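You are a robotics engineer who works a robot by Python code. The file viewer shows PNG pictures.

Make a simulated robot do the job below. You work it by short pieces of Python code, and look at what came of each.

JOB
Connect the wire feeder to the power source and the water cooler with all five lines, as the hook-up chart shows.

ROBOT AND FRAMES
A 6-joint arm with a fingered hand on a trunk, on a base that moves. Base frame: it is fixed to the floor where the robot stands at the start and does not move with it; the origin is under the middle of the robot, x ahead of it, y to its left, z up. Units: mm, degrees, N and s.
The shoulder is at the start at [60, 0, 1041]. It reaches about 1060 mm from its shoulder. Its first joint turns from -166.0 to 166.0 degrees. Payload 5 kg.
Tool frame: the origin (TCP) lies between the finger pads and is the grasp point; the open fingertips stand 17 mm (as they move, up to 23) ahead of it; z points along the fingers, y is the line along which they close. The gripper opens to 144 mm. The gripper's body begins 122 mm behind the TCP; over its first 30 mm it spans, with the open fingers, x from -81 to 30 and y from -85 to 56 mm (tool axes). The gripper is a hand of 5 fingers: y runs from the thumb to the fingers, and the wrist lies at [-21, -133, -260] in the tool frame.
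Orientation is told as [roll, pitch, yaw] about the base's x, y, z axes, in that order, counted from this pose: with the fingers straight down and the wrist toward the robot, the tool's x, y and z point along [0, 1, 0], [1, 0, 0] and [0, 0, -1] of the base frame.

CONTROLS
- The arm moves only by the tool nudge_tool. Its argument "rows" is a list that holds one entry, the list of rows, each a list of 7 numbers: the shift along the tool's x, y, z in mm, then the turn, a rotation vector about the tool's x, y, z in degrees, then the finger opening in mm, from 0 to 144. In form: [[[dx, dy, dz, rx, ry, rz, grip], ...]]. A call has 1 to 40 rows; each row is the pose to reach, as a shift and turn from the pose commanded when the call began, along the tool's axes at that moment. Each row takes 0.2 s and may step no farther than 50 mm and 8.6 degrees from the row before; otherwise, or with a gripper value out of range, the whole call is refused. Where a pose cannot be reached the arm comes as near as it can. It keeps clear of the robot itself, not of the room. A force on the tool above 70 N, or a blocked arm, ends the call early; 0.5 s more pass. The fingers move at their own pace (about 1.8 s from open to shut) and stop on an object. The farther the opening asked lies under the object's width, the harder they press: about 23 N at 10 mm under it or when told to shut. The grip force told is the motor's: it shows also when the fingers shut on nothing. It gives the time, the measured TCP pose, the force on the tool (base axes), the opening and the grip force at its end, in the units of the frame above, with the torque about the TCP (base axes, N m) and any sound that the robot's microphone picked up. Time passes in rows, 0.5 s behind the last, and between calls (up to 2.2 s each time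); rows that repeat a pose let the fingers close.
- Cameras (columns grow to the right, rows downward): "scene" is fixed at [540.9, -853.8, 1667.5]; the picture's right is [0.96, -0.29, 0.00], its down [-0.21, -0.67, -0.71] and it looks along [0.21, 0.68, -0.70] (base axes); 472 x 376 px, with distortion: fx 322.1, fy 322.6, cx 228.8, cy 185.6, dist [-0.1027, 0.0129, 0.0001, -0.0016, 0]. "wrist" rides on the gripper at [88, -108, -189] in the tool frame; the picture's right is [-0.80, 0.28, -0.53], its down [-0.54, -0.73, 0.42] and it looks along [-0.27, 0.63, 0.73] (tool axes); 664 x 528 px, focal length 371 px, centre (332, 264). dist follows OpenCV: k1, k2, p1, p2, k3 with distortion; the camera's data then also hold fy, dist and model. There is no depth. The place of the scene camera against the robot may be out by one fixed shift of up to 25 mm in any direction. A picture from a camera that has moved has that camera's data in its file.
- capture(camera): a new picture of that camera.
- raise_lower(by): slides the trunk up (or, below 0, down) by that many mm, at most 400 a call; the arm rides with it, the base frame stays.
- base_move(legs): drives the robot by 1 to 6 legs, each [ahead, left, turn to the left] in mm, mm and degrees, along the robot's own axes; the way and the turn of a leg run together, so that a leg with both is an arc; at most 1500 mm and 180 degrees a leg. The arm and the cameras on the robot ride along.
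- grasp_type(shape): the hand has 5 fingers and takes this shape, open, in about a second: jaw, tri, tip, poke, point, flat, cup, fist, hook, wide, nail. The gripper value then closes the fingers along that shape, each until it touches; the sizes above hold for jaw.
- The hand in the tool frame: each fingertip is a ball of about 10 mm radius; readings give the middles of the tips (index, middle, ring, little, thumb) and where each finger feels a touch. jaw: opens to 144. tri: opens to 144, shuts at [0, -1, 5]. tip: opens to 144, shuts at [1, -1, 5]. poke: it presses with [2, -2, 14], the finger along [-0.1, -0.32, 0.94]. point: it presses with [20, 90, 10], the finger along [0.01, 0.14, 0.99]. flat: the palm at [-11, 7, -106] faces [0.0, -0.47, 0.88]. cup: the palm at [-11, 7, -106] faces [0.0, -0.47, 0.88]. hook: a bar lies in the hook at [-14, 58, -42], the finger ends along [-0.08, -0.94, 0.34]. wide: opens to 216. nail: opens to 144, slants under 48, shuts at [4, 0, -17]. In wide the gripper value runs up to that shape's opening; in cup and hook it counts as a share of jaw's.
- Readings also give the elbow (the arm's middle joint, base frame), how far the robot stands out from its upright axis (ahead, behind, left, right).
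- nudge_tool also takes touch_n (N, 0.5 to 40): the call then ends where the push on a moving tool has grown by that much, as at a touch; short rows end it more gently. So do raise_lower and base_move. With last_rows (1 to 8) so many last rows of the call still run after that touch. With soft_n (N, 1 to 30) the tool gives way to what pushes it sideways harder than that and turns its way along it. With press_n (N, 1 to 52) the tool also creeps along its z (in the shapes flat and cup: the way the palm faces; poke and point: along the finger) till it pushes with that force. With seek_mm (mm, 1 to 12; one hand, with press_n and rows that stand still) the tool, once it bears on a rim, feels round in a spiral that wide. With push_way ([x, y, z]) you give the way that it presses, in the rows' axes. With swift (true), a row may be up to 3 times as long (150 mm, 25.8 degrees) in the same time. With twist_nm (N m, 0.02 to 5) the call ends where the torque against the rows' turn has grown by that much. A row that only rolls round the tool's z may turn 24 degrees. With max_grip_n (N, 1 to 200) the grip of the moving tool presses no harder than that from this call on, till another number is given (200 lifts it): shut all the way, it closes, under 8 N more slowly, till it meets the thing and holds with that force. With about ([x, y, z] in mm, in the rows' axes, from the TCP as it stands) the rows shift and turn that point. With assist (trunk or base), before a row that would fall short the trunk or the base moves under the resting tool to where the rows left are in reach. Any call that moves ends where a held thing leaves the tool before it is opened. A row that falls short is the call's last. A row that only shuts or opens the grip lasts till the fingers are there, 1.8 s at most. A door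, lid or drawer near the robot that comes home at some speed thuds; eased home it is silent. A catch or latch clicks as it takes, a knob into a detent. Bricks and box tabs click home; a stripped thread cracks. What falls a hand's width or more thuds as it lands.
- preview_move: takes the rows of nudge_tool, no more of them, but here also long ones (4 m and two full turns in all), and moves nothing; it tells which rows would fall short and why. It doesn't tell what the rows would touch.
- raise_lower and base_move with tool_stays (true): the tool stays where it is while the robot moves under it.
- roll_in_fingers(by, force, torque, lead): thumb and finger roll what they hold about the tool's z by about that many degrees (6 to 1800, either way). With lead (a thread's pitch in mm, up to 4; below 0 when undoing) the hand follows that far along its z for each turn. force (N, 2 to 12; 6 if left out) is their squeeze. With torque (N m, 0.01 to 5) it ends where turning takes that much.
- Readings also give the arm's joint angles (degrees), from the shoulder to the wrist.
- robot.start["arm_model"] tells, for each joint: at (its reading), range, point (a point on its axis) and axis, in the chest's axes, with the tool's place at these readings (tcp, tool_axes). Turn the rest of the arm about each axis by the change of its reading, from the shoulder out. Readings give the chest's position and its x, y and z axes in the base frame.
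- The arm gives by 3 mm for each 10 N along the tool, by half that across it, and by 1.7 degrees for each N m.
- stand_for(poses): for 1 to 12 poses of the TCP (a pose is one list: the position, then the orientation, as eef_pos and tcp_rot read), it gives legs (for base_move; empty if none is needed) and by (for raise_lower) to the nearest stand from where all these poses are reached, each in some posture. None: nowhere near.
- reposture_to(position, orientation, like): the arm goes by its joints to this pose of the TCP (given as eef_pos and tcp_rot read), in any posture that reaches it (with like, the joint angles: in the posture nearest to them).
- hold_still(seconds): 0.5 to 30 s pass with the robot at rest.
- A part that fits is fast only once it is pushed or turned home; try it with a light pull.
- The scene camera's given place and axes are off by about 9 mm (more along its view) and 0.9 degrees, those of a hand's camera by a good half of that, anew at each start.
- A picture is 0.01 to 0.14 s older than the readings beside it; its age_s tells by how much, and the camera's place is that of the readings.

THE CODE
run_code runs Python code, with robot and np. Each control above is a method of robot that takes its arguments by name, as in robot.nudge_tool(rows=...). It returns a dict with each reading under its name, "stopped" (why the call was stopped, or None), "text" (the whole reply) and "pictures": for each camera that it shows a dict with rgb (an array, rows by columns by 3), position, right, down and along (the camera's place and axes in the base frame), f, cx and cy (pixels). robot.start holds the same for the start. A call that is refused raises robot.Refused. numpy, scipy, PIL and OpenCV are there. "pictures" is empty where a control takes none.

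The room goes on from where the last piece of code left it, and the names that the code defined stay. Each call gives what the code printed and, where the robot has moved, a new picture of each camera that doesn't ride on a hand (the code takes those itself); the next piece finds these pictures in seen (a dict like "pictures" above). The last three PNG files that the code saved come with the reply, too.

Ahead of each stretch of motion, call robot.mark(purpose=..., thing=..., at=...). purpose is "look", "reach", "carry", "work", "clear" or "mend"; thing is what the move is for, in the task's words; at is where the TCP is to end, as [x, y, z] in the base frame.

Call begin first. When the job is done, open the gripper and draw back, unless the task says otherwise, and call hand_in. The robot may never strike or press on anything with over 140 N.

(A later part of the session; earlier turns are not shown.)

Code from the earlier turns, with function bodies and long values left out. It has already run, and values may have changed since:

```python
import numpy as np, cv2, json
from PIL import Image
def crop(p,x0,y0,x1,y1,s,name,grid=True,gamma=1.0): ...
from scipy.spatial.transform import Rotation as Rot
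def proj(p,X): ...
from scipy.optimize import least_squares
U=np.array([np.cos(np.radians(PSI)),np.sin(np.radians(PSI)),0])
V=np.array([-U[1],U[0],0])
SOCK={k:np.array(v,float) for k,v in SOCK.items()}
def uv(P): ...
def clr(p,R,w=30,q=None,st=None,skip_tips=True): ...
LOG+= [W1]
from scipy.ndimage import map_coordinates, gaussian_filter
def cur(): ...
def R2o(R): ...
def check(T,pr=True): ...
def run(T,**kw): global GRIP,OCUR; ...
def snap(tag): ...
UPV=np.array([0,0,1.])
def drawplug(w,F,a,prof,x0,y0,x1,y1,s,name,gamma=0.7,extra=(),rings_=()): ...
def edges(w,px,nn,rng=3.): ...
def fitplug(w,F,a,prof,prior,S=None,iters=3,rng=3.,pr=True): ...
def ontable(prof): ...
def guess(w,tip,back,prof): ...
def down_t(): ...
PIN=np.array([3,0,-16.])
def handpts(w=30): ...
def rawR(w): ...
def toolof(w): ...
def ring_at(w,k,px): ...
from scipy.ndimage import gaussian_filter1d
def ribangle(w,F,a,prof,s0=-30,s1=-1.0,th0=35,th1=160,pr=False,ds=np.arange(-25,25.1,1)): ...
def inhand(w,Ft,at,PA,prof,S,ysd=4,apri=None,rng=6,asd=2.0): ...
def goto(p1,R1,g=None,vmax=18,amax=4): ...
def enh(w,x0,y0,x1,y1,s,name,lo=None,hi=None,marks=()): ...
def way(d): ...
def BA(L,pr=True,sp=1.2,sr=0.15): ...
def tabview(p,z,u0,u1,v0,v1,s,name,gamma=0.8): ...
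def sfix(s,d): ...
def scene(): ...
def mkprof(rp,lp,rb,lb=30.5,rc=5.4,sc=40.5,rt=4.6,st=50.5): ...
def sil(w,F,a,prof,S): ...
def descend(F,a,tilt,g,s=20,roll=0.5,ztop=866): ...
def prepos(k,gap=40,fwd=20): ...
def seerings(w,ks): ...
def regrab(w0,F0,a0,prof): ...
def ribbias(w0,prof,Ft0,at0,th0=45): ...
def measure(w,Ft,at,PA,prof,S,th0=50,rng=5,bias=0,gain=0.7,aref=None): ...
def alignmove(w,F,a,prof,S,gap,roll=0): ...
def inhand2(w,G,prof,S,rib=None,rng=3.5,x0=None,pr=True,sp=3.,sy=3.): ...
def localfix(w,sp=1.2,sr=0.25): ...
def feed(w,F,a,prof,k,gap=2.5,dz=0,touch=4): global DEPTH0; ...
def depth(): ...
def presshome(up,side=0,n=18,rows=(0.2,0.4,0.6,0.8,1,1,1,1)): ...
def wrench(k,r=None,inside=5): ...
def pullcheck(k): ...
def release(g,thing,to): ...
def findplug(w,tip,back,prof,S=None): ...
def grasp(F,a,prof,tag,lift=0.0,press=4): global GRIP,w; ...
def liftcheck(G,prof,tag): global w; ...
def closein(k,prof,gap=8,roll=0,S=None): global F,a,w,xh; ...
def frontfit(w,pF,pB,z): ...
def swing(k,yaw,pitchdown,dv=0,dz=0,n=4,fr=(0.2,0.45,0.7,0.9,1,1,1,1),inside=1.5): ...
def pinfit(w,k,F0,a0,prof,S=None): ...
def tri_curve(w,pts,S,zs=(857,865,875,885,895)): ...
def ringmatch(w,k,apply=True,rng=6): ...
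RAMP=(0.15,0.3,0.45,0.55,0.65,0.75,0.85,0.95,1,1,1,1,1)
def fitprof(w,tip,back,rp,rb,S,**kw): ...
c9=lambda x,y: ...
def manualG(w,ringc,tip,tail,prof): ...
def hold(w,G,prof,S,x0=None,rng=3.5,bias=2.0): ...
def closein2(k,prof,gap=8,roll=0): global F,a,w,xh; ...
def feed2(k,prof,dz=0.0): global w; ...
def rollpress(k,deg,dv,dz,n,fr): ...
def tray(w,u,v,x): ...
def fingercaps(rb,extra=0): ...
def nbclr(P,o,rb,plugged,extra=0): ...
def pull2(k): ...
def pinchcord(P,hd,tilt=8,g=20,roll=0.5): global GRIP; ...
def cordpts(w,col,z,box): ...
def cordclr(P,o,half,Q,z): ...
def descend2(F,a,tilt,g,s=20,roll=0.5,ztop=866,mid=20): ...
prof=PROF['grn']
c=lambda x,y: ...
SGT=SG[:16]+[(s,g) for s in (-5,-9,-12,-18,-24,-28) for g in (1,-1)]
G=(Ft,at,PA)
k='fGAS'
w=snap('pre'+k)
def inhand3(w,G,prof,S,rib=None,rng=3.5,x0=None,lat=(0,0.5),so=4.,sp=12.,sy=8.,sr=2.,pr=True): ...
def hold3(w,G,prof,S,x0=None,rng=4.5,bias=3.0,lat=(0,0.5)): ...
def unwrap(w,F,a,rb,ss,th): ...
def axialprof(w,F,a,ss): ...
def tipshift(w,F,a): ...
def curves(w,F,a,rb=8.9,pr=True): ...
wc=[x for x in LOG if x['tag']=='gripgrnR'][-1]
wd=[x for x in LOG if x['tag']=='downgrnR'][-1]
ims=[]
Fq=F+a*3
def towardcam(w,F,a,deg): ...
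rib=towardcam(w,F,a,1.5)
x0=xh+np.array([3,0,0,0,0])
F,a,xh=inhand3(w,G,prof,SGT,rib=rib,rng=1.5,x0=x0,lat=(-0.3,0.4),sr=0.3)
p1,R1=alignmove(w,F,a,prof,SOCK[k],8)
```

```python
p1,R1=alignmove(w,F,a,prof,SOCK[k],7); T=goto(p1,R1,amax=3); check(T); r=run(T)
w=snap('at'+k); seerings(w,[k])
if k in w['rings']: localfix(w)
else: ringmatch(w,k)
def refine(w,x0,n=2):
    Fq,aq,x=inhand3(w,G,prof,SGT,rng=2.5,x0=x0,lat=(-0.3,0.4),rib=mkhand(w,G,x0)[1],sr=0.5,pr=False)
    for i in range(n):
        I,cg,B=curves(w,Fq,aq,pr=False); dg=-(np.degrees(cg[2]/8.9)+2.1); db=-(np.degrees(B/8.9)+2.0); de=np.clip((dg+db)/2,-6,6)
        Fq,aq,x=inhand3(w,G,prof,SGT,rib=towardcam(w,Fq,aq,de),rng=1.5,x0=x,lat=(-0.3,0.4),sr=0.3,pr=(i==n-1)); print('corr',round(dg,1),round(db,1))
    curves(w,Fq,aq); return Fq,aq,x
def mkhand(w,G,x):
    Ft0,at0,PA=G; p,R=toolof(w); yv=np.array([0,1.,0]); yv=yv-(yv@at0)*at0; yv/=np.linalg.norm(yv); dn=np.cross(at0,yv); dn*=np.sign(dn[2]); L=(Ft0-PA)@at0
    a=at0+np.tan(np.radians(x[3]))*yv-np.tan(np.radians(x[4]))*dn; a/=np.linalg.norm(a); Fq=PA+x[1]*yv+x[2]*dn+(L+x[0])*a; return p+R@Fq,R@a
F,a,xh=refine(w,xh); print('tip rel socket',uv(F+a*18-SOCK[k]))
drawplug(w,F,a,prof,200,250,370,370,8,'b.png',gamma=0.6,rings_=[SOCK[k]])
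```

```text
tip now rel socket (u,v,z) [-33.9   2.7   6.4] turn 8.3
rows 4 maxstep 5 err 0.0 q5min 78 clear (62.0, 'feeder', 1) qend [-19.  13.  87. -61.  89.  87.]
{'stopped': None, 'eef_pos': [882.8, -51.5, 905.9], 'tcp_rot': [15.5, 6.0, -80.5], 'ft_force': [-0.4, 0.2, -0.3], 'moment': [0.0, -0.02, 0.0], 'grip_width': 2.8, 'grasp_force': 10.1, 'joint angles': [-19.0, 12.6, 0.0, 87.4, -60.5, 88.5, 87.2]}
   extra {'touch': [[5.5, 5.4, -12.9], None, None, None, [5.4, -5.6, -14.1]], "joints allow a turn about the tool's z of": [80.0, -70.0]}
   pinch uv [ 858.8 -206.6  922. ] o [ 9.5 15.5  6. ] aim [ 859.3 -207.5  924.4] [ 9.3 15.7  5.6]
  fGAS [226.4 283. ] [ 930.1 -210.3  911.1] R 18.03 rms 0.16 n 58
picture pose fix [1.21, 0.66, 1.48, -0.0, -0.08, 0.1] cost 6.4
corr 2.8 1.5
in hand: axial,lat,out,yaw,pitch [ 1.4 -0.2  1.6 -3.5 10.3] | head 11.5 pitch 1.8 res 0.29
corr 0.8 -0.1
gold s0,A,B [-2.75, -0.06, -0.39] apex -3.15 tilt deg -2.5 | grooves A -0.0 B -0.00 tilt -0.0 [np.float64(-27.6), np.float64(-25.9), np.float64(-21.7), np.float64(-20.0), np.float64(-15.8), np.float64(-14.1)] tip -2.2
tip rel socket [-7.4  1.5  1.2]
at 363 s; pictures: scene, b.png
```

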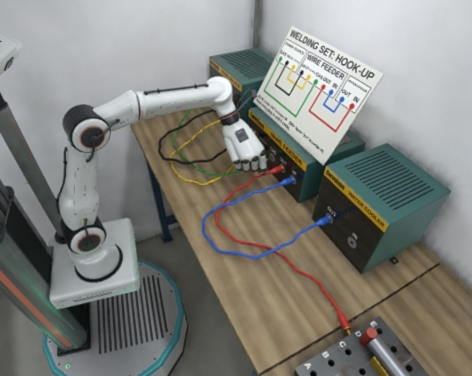

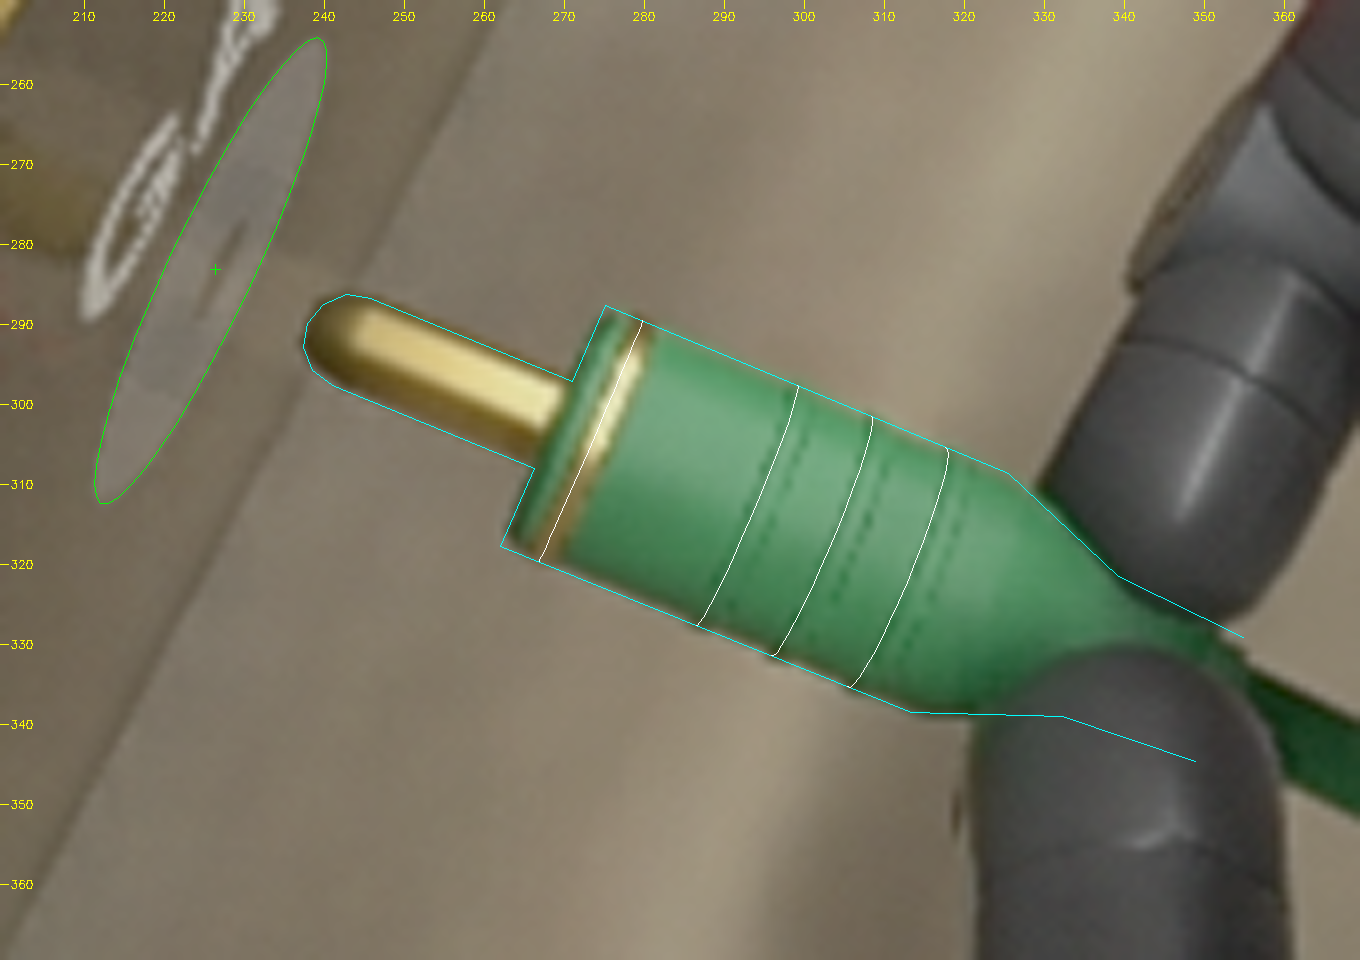

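```python
xh=np.array([1.35,-0.2,1.65,-2.75,9.3]); F,a=mkhand(w,G,xh); print('tip rel socket',uv(F+a*18-SOCK[k]))
robot.mark(purpose="work",thing="push green plug into feeder GAS",at=[float(x) for x in cur()[0]+U*26])
pt,Rt=toolof(w); pc,Rc=cur(); off=(pc+Rc@PIN)-(pt+Rt@PIN); print('reading - picture',uv(off))
r=feed(w,F,a,prof,k,touch=3.5,dz=-off[2]/2); wrench(k); print(r['fingertips']); w=snap('feed'+k); crop(w,220,250,390,370,8,'a.png',gamma=0.6)
```

```text
tip rel socket [-7.4  0.8  0. ]
reading - picture [-1.1  0.7 -1.3]
tip now rel socket (u,v,z) [-7.4  0.8 -0.6] turn 1.1
{'stopped': "stopped in row 5: the force on the tool changed by as much as was asked; the commanded pose now lies on the row's line, as far along as the tool got", 'eef_pos': [890.1, -50.9, 908.3], 'tcp_rot': [14.9, 5.7, -81.5], 'ft_force': [-0.5, -0.2, -0.5], 'moment': [-0.02, -0.04, 0.01], 'grip_width': 2.2, 'grasp_force': 14.9, 'joint angles': [-19.1, 14.6, 0.0, 84.5, -61.4, 91.0, 86.2]}
   extra {'touch': [[6.2, 4.6, -12.9], None, None, None, [4.2, -5.2, -13.8]], "joints allow a turn about the tool's z of": [70.0, -70.0], 'stopped in row 5': "the force on the tool changed by as much as was asked; the commanded pose now lies on the row's line, as far along as the tool got"}
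   pinch uv [ 866.3 -207.1  924.5] o [ 8.5 14.9  5.7] aim [ 884.7 -206.5  923.5] [ 8.6 14.7  6. ]
depth 0.0
F uvz [-0.5 -0.1 -0.5] M about hole uvz (N mm) [-28. -62.  17.]
[[5.5, 11.1, -15.6], [-12.3, -3.4, -84.0], [-35.1, -6.2, -93.0], [-52.6, -7.2, -100.6], [3.0, -13.2, -17.2]]
at 364 s; pictures: scene, a.png
```

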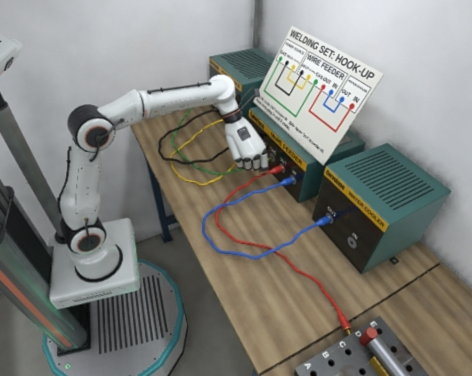

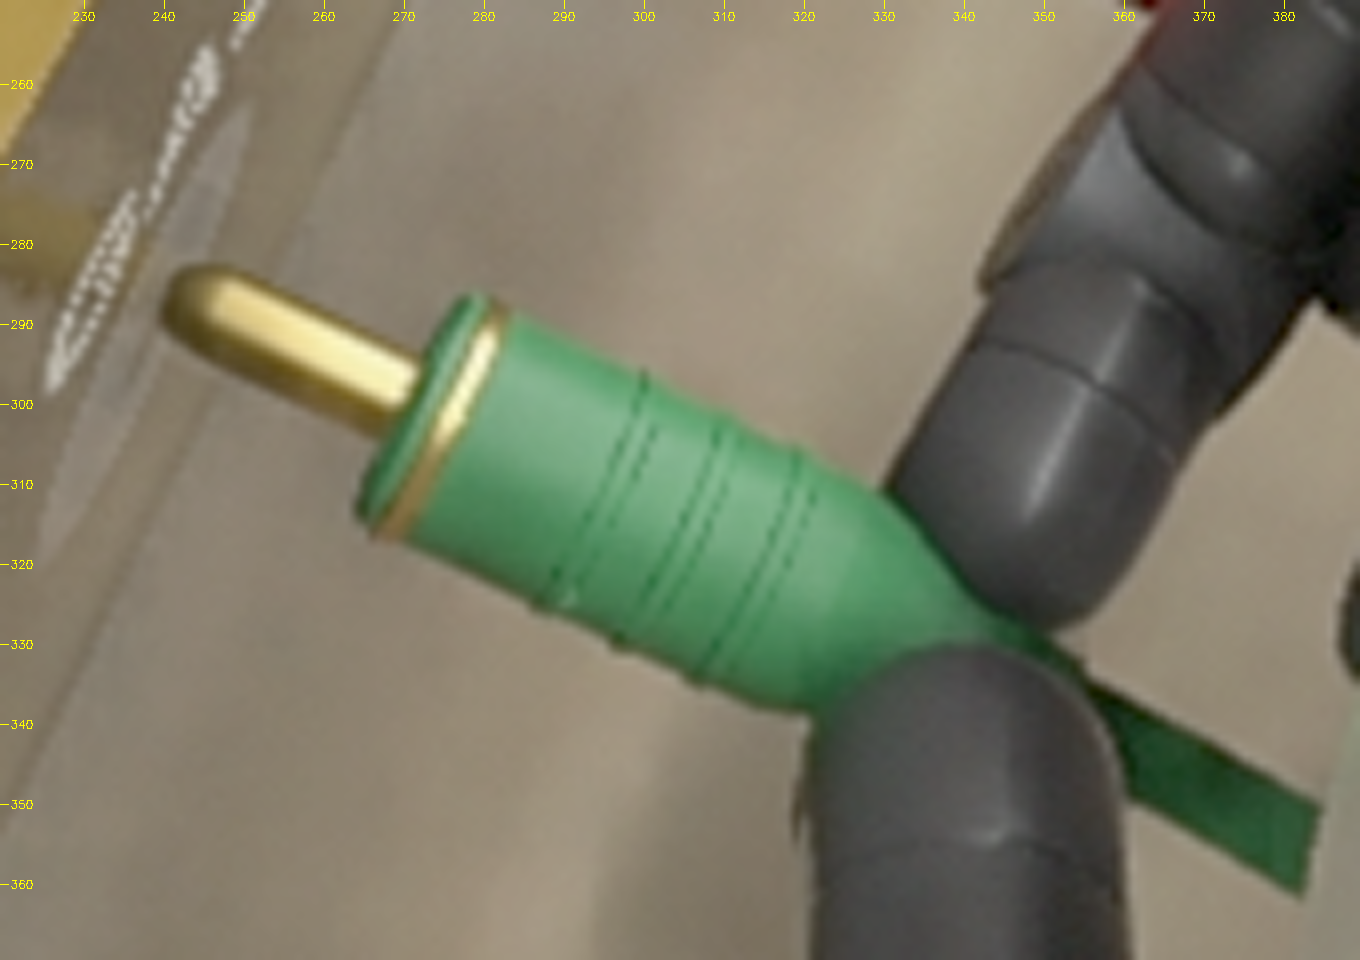

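```python
ringmatch(w,k,apply=False,rng=4)
x0=xh+np.array([-1,0,0.5,0,6]); 
Fq,aq,x=inhand3(w,G,prof,SGT,rng=4,x0=x0,lat=(0.3,0.4),rib=mkhand(w,G,x0)[1],sr=0.5)
for i in range(3):
    I,cg,B=curves(w,Fq,aq); dg=-(np.degrees(cg[2]/8.9)+2.1); db=-(np.degrees(B/8.9)+2.0); de=np.clip((dg+db)/2,-6,6)
    Fq,aq,x=inhand3(w,G,prof,SGT,rib=towardcam(w,Fq,aq,de),rng=1.5,x0=x,lat=(0.3,0.4),sr=0.3)
print('tip rel socket',uv(Fq+aq*18-SOCK[k]))
drawplug(w,Fq,aq,prof,210,250,380,370,8,'b.png',gamma=0.6,rings_=[SOCK[k]]); Image.fromarray(w['rgb']).save('w.png')
```

```text
ring match score 0.066 shift u 1.50 v -0.75
in hand: axial,lat,out,yaw,pitch [-1.7  0.4  3.5 -3.4 14.8] | head 9.9 pitch 5.7 res 0.42
gold s0,A,B [-0.02, -0.01, 0.03] apex 0.02 tilt deg 0.2 | grooves A -0.0 B 0.55 tilt 3.5 [np.float64(-23.9), np.float64(-22.1), np.float64(-17.9), np.float64(-16.2)] tip 0.2
in hand: axial,lat,out,yaw,pitch [-1.6  0.3  3.2 -1.4 11.3] | head 8.4 pitch 2.0 res 0.40
gold s0,A,B [-0.1, -0.03, -0.2] apex -0.3 tilt deg -1.3 | grooves A -0.0 B -0.00 tilt -0.0 [np.float64(-24.6), np.float64(-22.9), np.float64(-18.7), np.float64(-17.0)] tip 0.3
in hand: axial,lat,out,yaw,pitch [-1.5  0.3  3.1 -0.8 10.1] | head 7.8 pitch 0.7 res 0.40
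gold s0,A,B [-0.14, -0.04, -0.36] apex -0.49 tilt deg -2.3 | grooves A -0.1 B -0.35 tilt -2.3 [np.float64(-25.0), np.float64(-23.2), np.float64(-19.0), np.float64(-17.3), np.float64(-11.4)] tip 0.3
in hand: axial,lat,out,yaw,pitch [-1.5  0.3  3.2 -0.9 10.3] | head 7.9 pitch 0.9 res 0.40
tip rel socket [-4.4 -2.6 -0.7]
at 364 s; pictures: b.png, w.png
```

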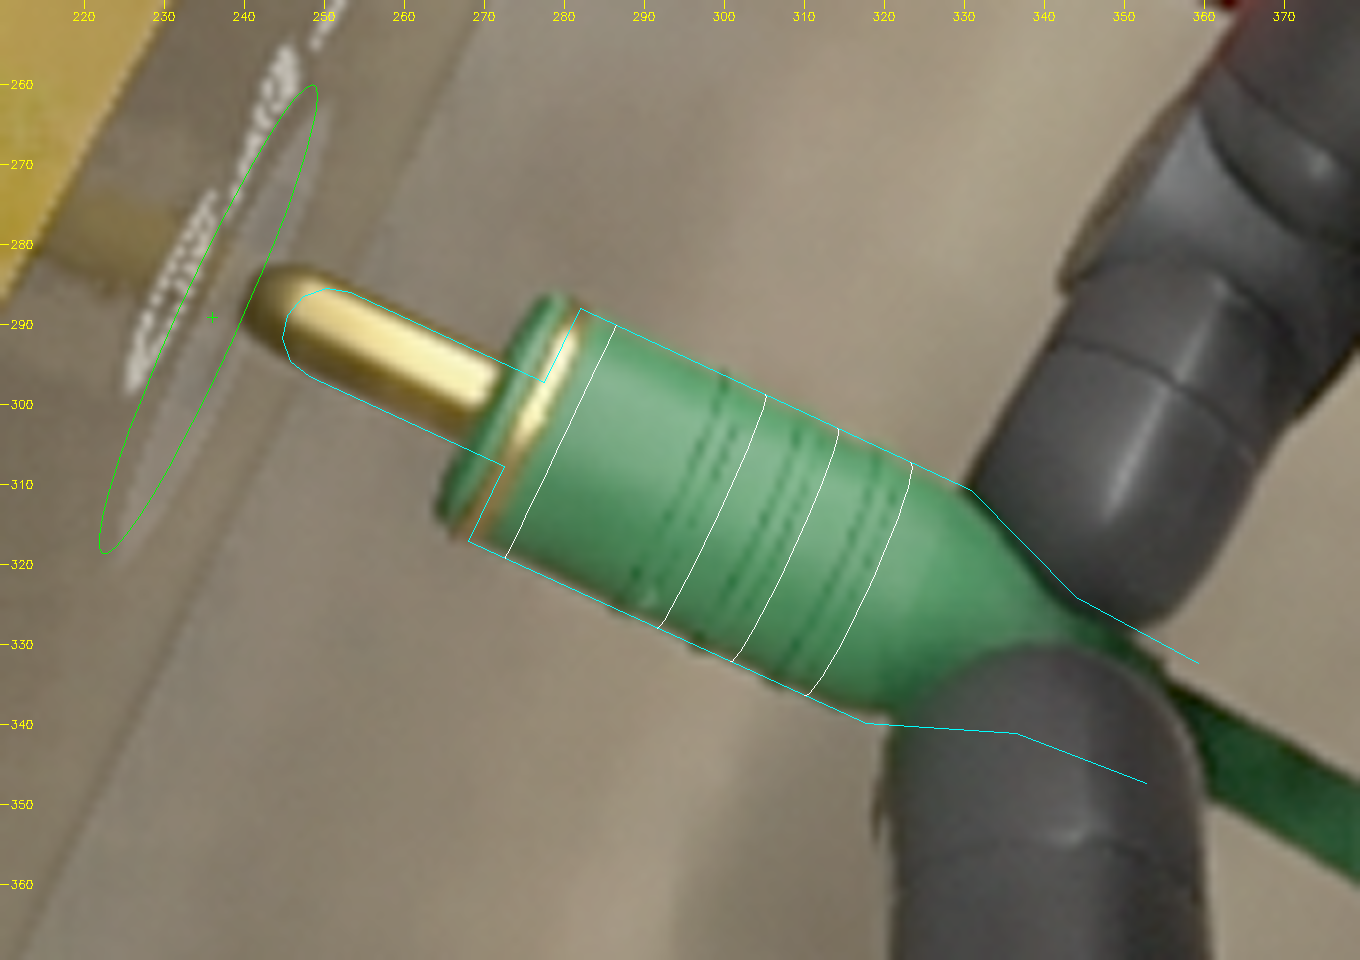

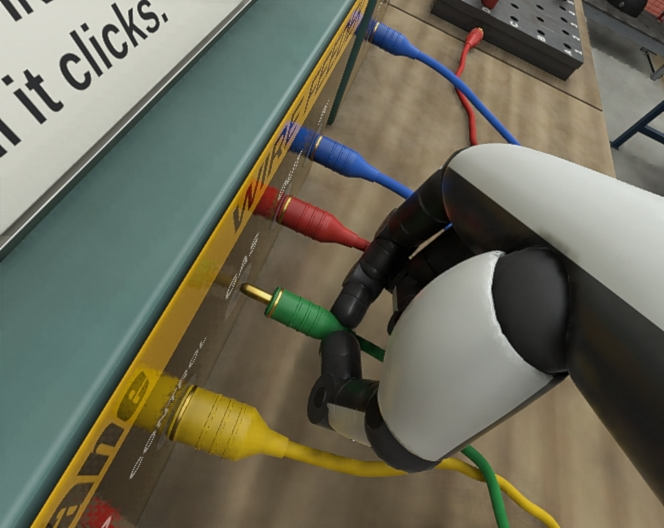

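```python
ringmatch(w,k,apply=True,rng=4)
def fixax(w,x,lat,n=3,pr=True):
    for i in range(n):
        Fq,aq=mkhand(w,G,x); I,cg,B=curves(w,Fq,aq,pr=False); x=x.copy(); x[0]+=(cg[0]+cg[2])+3.4
        dg=-(np.degrees(cg[2]/8.9)+2.1); db=-(np.degrees(B/8.9)+2.0); de=np.clip((dg+db)/2,-6,6) if i else 0
        Fq,aq=mkhand(w,G,x)
        Fq,aq,x2=inhand3(w,G,prof,SGT[4:],rib=towardcam(w,Fq,aq,de),rng=1.5,x0=x,lat=lat,sr=0.3,pr=False); x2[0]=x[0]; 
        x=x2
    Fq,aq=mkhand(w,G,x); curves(w,Fq,aq); print('x',x,'tip rel socket',uv(Fq+aq*18-SOCK[k]),'head %.1f pitch %.1f'%(np.degrees(np.arctan2(aq[1],aq[0])),np.degrees(np.arcsin(aq[2])))); return Fq,aq,x
F,a,xh=fixax(w,x,(0.2,0.4))
drawplug(w,F,a,prof,210,250,380,370,8,'b.png',gamma=0.6,rings_=[SOCK[k]])
Ss=[scene() for i in range(8)]; S=dict(Ss[0]); S['rgb']=np.mean([s['rgb'] for s in Ss],0).astype(np.uint8)
crop(S,235,135,305,195,16,'a.png',gamma=0.6); im=np.array(Image.open('a.png'))
for P,col in [(SOCK[kk]-U*s,(255,255,0)) for kk in ('fGAS','fOUT','fIN') for s in (0,18,48)]:
    q=(proj(S,P)-[235,135]+.5)*16; cv2.drawMarker(im,tuple(int(t) for t in q),col,cv2.MARKER_CROSS,8,1)
Image.fromarray(im).save('a.png')
```

```text
ring match score 0.066 shift u 1.50 v -0.75
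gold s0,A,B [-3.03, -0.1, -0.51] apex -3.54 tilt deg -3.3 | grooves A -0.0 B -0.40 tilt -2.6 [np.float64(-28.1), np.float64(-26.3), np.float64(-22.1), np.float64(-20.4), np.float64(-14.5)] tip -3.2
x [ 1.7  0.2  3.1 -0.8 10.3] tip rel socket [ 0.2 -3.5 -0.6] head 7.8 pitch 1.0
at 364 s; pictures: b.png, a.png
```

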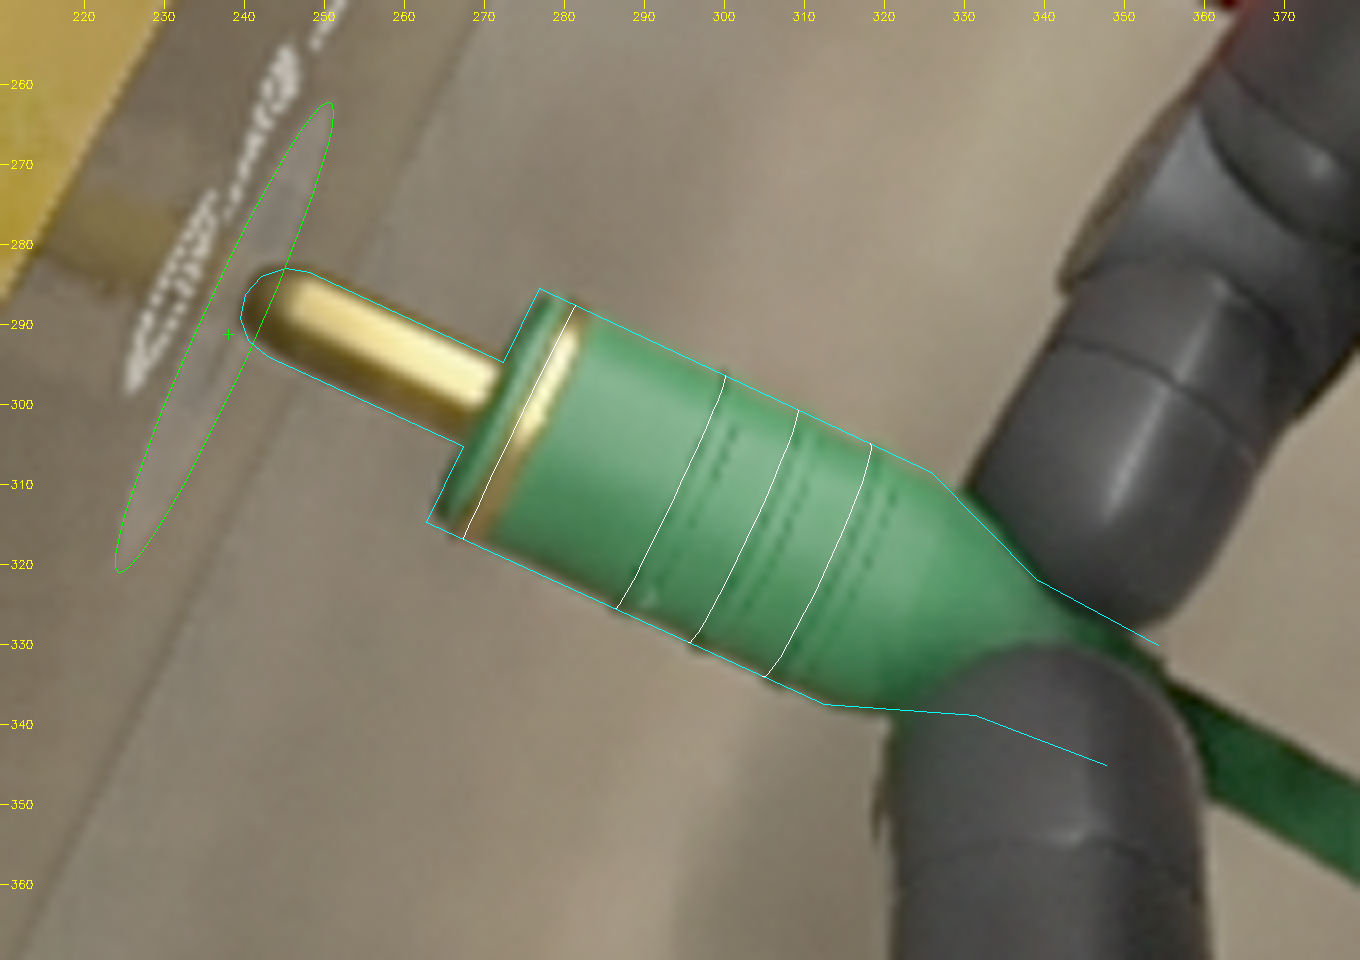

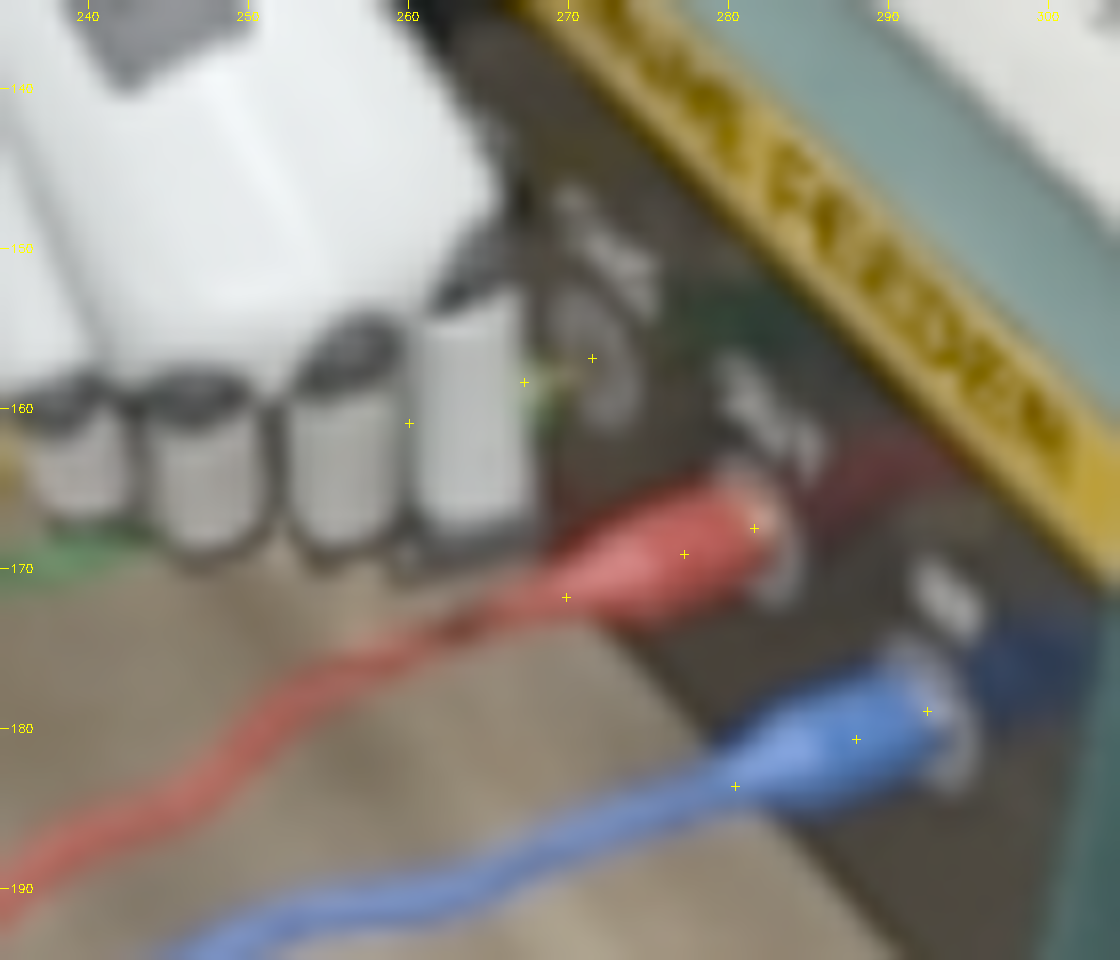

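```python
robot.mark(purpose="mend",thing="line up green plug with feeder GAS again",at=[float(x) for x in cur()[0]-U*3+V*3.7])
p1,R1=alignmove(w,F,a,prof,SOCK[k]+V*0.2+UPV*0.2,3); p,R=cur(); o=R2o(R1)
Rh=Rot.from_rotvec(Rot.from_matrix(R1@R.T).as_rotvec()*0.3).as_matrix()@R
T=[(p+(p1-p)*0.3-U*2,Rh,0,o),(p1,R1,0,o)]
r=run(T,max_grip_n=14); print(r['fingertips'])
w=snap('at2'+k); ringmatch(w,k,rng=4)
F,a,xh=fixax(w,xh,(0.2,0.4))
drawplug(w,F,a,prof,210,250,380,370,8,'b.png',gamma=0.6,rings_=[SOCK[k]])
def scenecheck():
    global S
    Ss=[scene() for i in range(8)]; S=dict(Ss[0]); S['rgb']=np.mean([s['rgb'] for s in Ss],0).astype(np.uint8)
    crop(S,252,143,290,175,30,'a.png',gamma=0.6); im=np.array(Image.open('a.png'))
    for P,col in [(SOCK[kk]-U*s,(255,255,0)) for kk in ('fGAS','fOUT') for s in (0,10,21,48)]+[(F+a*s,(255,0,255)) for s in (0,9,18)]:
        q=(proj(S,P)-[252,143]+.5)*30; cv2.drawMarker(im,tuple(int(t) for t in q),col,cv2.MARKER_CROSS,8,1)
    Image.fromarray(im).save('a.png')
scenecheck()
```

```text
tip now rel socket (u,v,z) [ 0.2 -3.7 -0.8] turn 2.5
{'stopped': None, 'eef_pos': [884.8, -47.8, 912.5], 'tcp_rot': [14.1, 6.1, -79.5], 'ft_force': [-0.2, -0.2, -0.9], 'moment': [-0.02, 0.0, 0.0], 'grip_width': 2.3, 'grasp_force': 6.5, 'joint angles': [-18.8, 13.7, 0.0, 85.0, -60.5, 90.4, 83.7]}
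   extra {'touch': [[6.4, 4.9, -12.8], None, None, None, [4.3, -6.1, -14.6]], "joints allow a turn about the tool's z of": [60.0, -70.0]}
   pinch uv [ 861.9 -203.3  928.7] o [10.5 14.1  6.1] aim [ 863.1 -205.9  926.3] [10.7 13.9  5.7]
[[6.0, 12.2, -14.7], [-12.3, -3.4, -84.0], [-35.9, -6.6, -94.2], [-52.6, -7.2, -100.6], [2.4, -14.6, -17.2]]
ring match score 0.070 shift u 1.50 v -1.75
gold s0,A,B [-3.07, -0.08, -0.49] apex -3.56 tilt deg -3.1 | grooves A -0.0 B -0.40 tilt -2.6 [np.float64(-28.1), np.float64(-26.4), np.float64(-20.5), np.float64(-16.2), np.float64(-14.6)] tip -2.2
x [ 2.1  0.2  3.8 -0.6  9.9] tip rel socket [-3.3  0.5  1. ] head 9.8 pitch -0.3
at 366 s; pictures: scene, b.png, a.png
```

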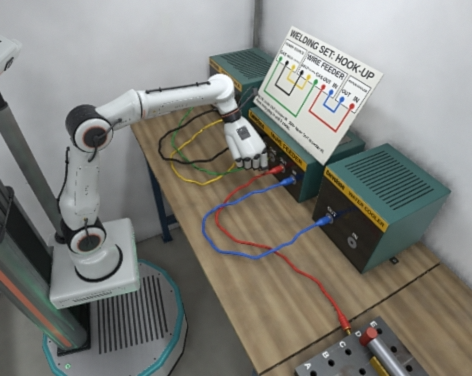

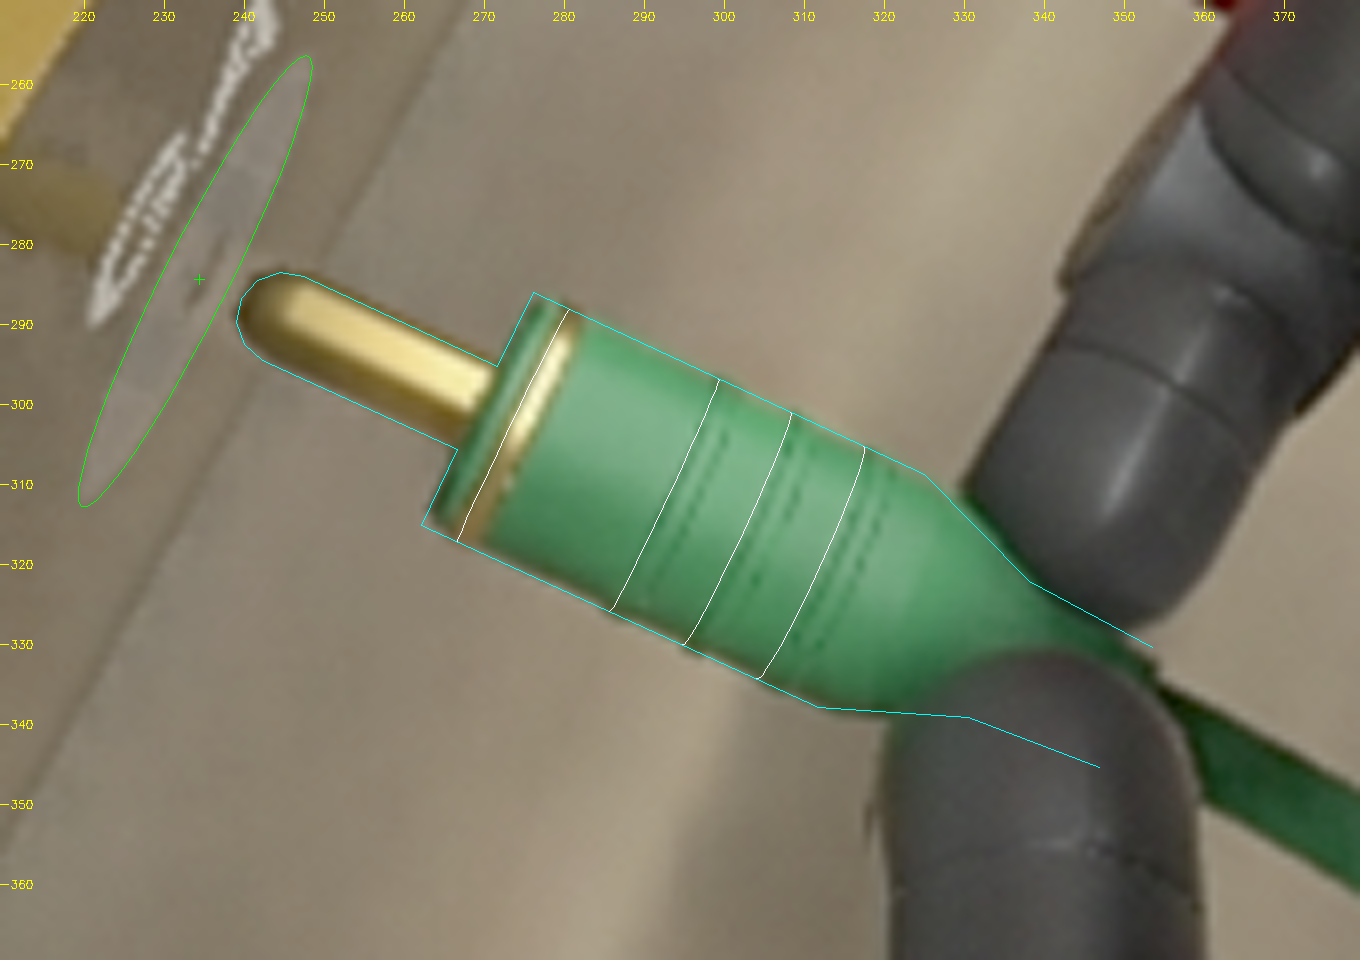

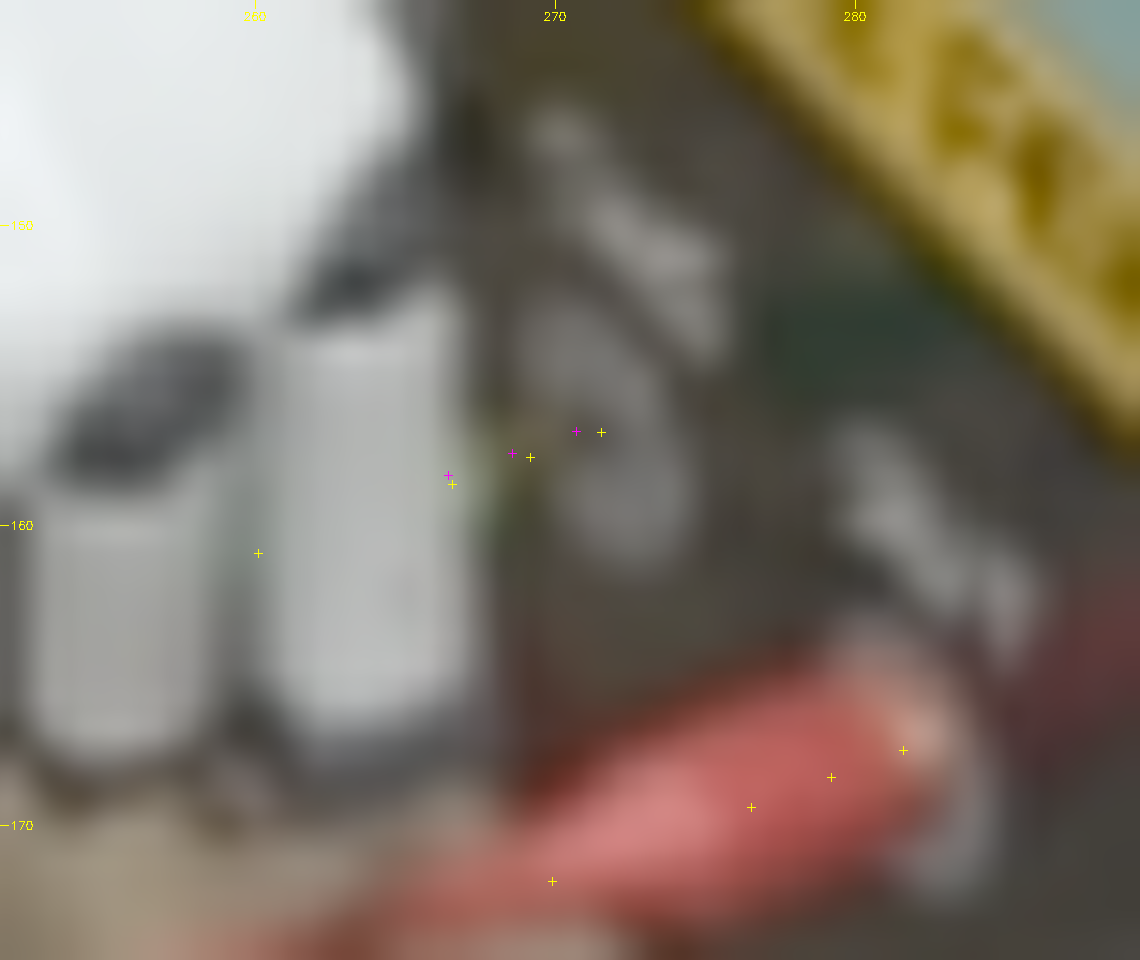

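```python
robot.mark(purpose="work",thing="push green plug into feeder GAS",at=[float(x) for x in cur()[0]+U*22])
p,R=cur(); o=R2o(R); d=-V*0.35-UPV*0.7
pt,Rt=toolof(w); tipT=Rt.T@(F+a*18-pt); DEPTH0=((p+R@tipT)@U+3.3,tipT)
T=[(p+d+U*s,R,0,o) for s in (1,2.2,3.4,4.6,6,8,10,12.5,15,17)]
r=run(T,touch_n=4); print('depth',depth()); wrench(k); print(r['fingertips']); w=snap('feed2'+k); crop(w,220,250,390,370,8,'a.png',gamma=0.6)
```

```text
{'stopped': "stopped in row 9: the force on the tool changed by as much as was asked; the commanded pose now lies on the row's line, as far along as the tool got", 'eef_pos': [894.4, -49.6, 910.6], 'tcp_rot': [14.1, 6.1, -79.5], 'ft_force': [-1.0, -0.2, -1.1], 'moment': [-0.01, 0.0, -0.02], 'grip_width': 2.1, 'grasp_force': 10.8, 'joint angles': [-18.6, 15.3, 0.0, 83.0, -60.6, 90.7, 83.2]}
   extra {'touch': [[6.5, 4.8, -12.7], None, None, None, [4.4, -6.0, -12.5]], "joints allow a turn about the tool's z of": [60.0, -70.0], 'stopped in row 9': "the force on the tool changed by as much as was asked; the commanded pose now lies on the row's line, as far along as the tool got"}
   pinch uv [ 871.  -206.8  926.8] o [10.5 14.1  6.1] aim [ 878.9 -203.7  928. ] [10.5 14.1  6.1]
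depth 5.8
F uvz [-1.  -0.  -1.1] M about hole uvz (N mm) [-11. -56. -18.]
[[6.0, 12.2, -14.7], [-12.3, -3.4, -84.0], [-35.1, -5.1, -93.2], [-54.0, -7.9, -99.9], [2.4, -14.6, -17.2]]
at 368 s; pictures: scene, a.png
```

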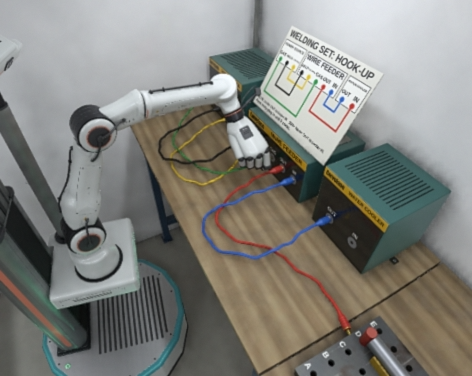

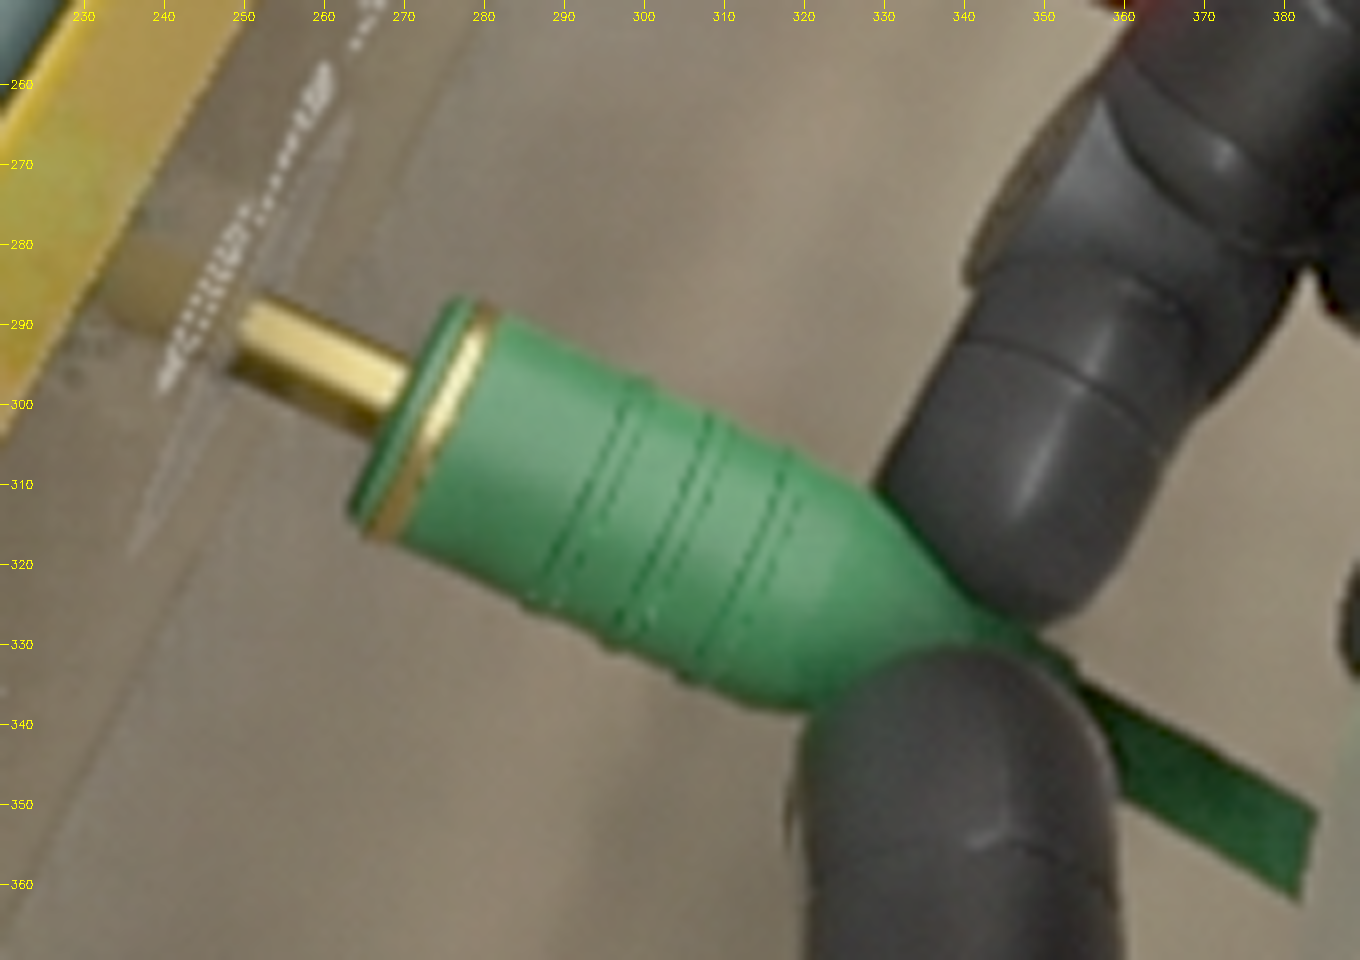

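```python
r=presshome(0.8,0.3,n=17,rows=RAMP[:12]); wrench(k); print(r['fingertips'])
w=snap('home'+k); crop(w,220,250,390,370,8,'a.png',gamma=0.6)
```

```text
{'stopped': None, 'eef_pos': [902.9, -46.3, 910.7], 'tcp_rot': [14.1, 6.0, -79.8], 'ft_force': [-13.7, -4.0, -0.7], 'moment': [-0.01, -0.11, -0.14], 'grip_width': 2.3, 'grasp_force': 14.2, 'joint angles': [-18.5, 17.0, 0.0, 80.8, -60.7, 91.4, 82.7]}
   extra {'mean force': [-13.27, -3.49, -1.27], 'touch': [[9.0, 5.7, -11.0], None, None, None, [5.0, -6.1, -11.9]], "joints allow a turn about the tool's z of": [60.0, -70.0]}
moved [8.9 1.8 0.1] force uvz [-14.2  -1.5  -0.7] depth 14.8 heard None
F uvz [-14.2  -1.5  -0.7] M about hole uvz (N mm) [-49.  21. -24.]
[[6.2, 12.4, -14.6], [-12.3, -3.4, -84.0], [-36.0, -6.2, -92.7], [-52.5, -8.1, -100.7], [2.8, -13.8, -16.8]]
at 371 s; pictures: scene, a.png
```

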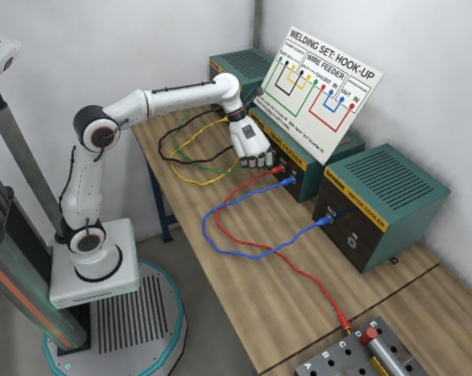

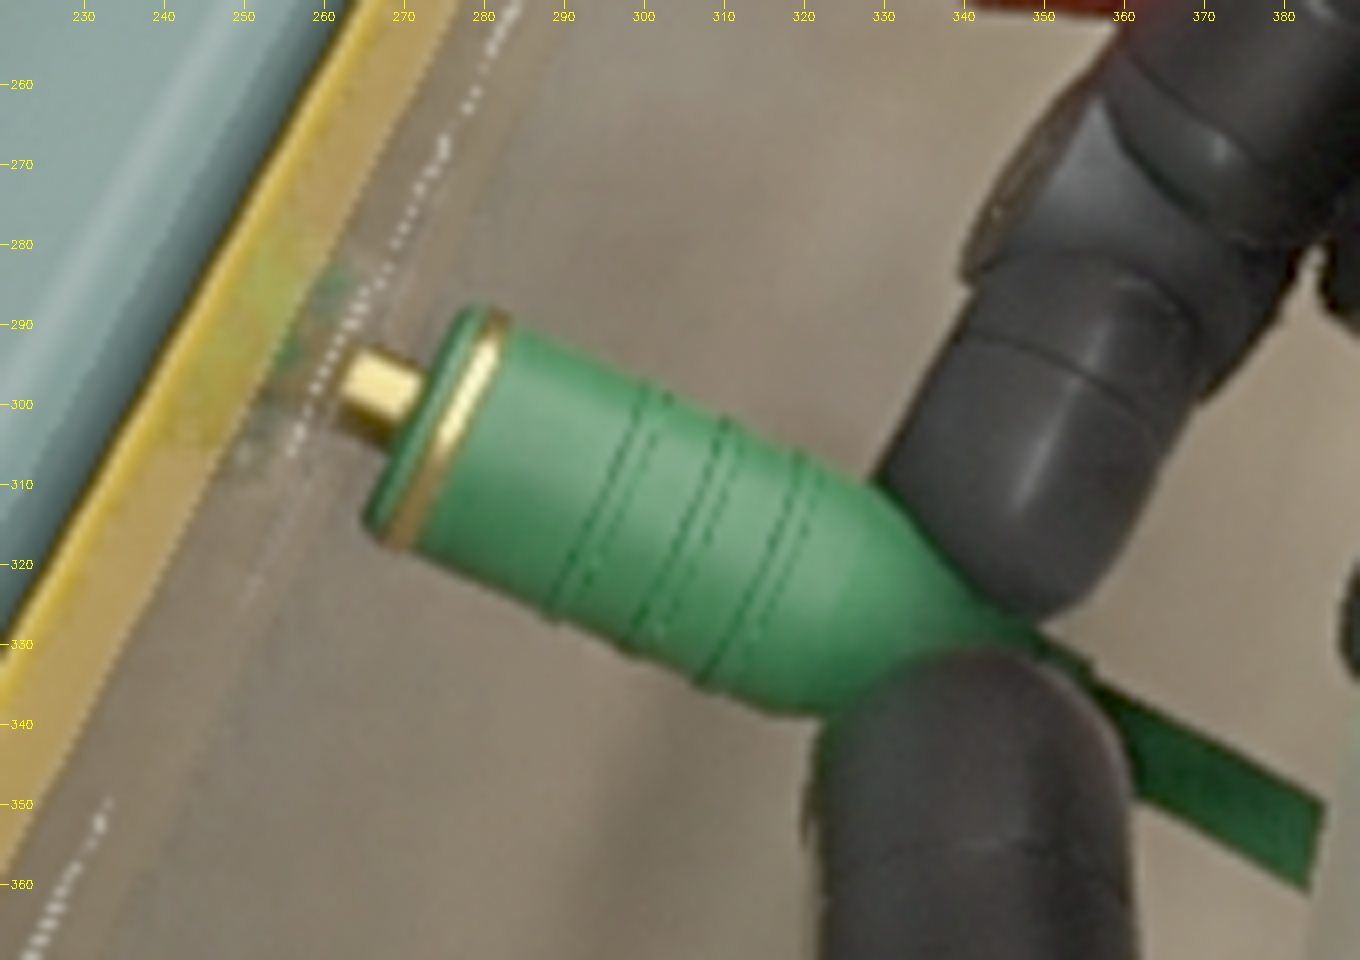

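```python
r=presshome(0.3,-0.2,n=22,rows=RAMP[:12]); wrench(k); print(r['fingertips'])
w=snap('home'+k); crop(w,220,250,390,370,8,'a.png',gamma=0.6)
```

```text
{'stopped': None, 'eef_pos': [910.1, -46.0, 912.7], 'tcp_rot': [14.1, 6.1, -79.9], 'ft_force': [-20.0, -3.5, -0.1], 'moment': [0.06, -0.17, -0.16], 'grip_width': 2.7, 'grasp_force': 14.2, 'joint angles': [-18.4, 18.1, 0.0, 79.3, -60.8, 91.8, 82.2]}
   extra {'mean force': [-19.99, -3.94, 0.06], 'touch': [[8.9, 6.1, -10.2], None, None, None, [4.0, -4.8, -12.3]], "joints allow a turn about the tool's z of": [50.0, -70.0], 'heard': 'snap'}
moved [ 7.1 -1.   2. ] force uvz [-20.3   0.   -0.1] depth 21.9 heard snap
F uvz [-20.3   0.   -0.1] M about hole uvz (N mm) [  30.   13. -136.]
[[3.9, 12.2, -14.6], [-12.3, -3.4, -84.0], [-36.0, -6.2, -92.7], [-52.5, -8.1, -100.7], [0.7, -13.0, -17.4]]
at 374 s; pictures: scene, a.png
```

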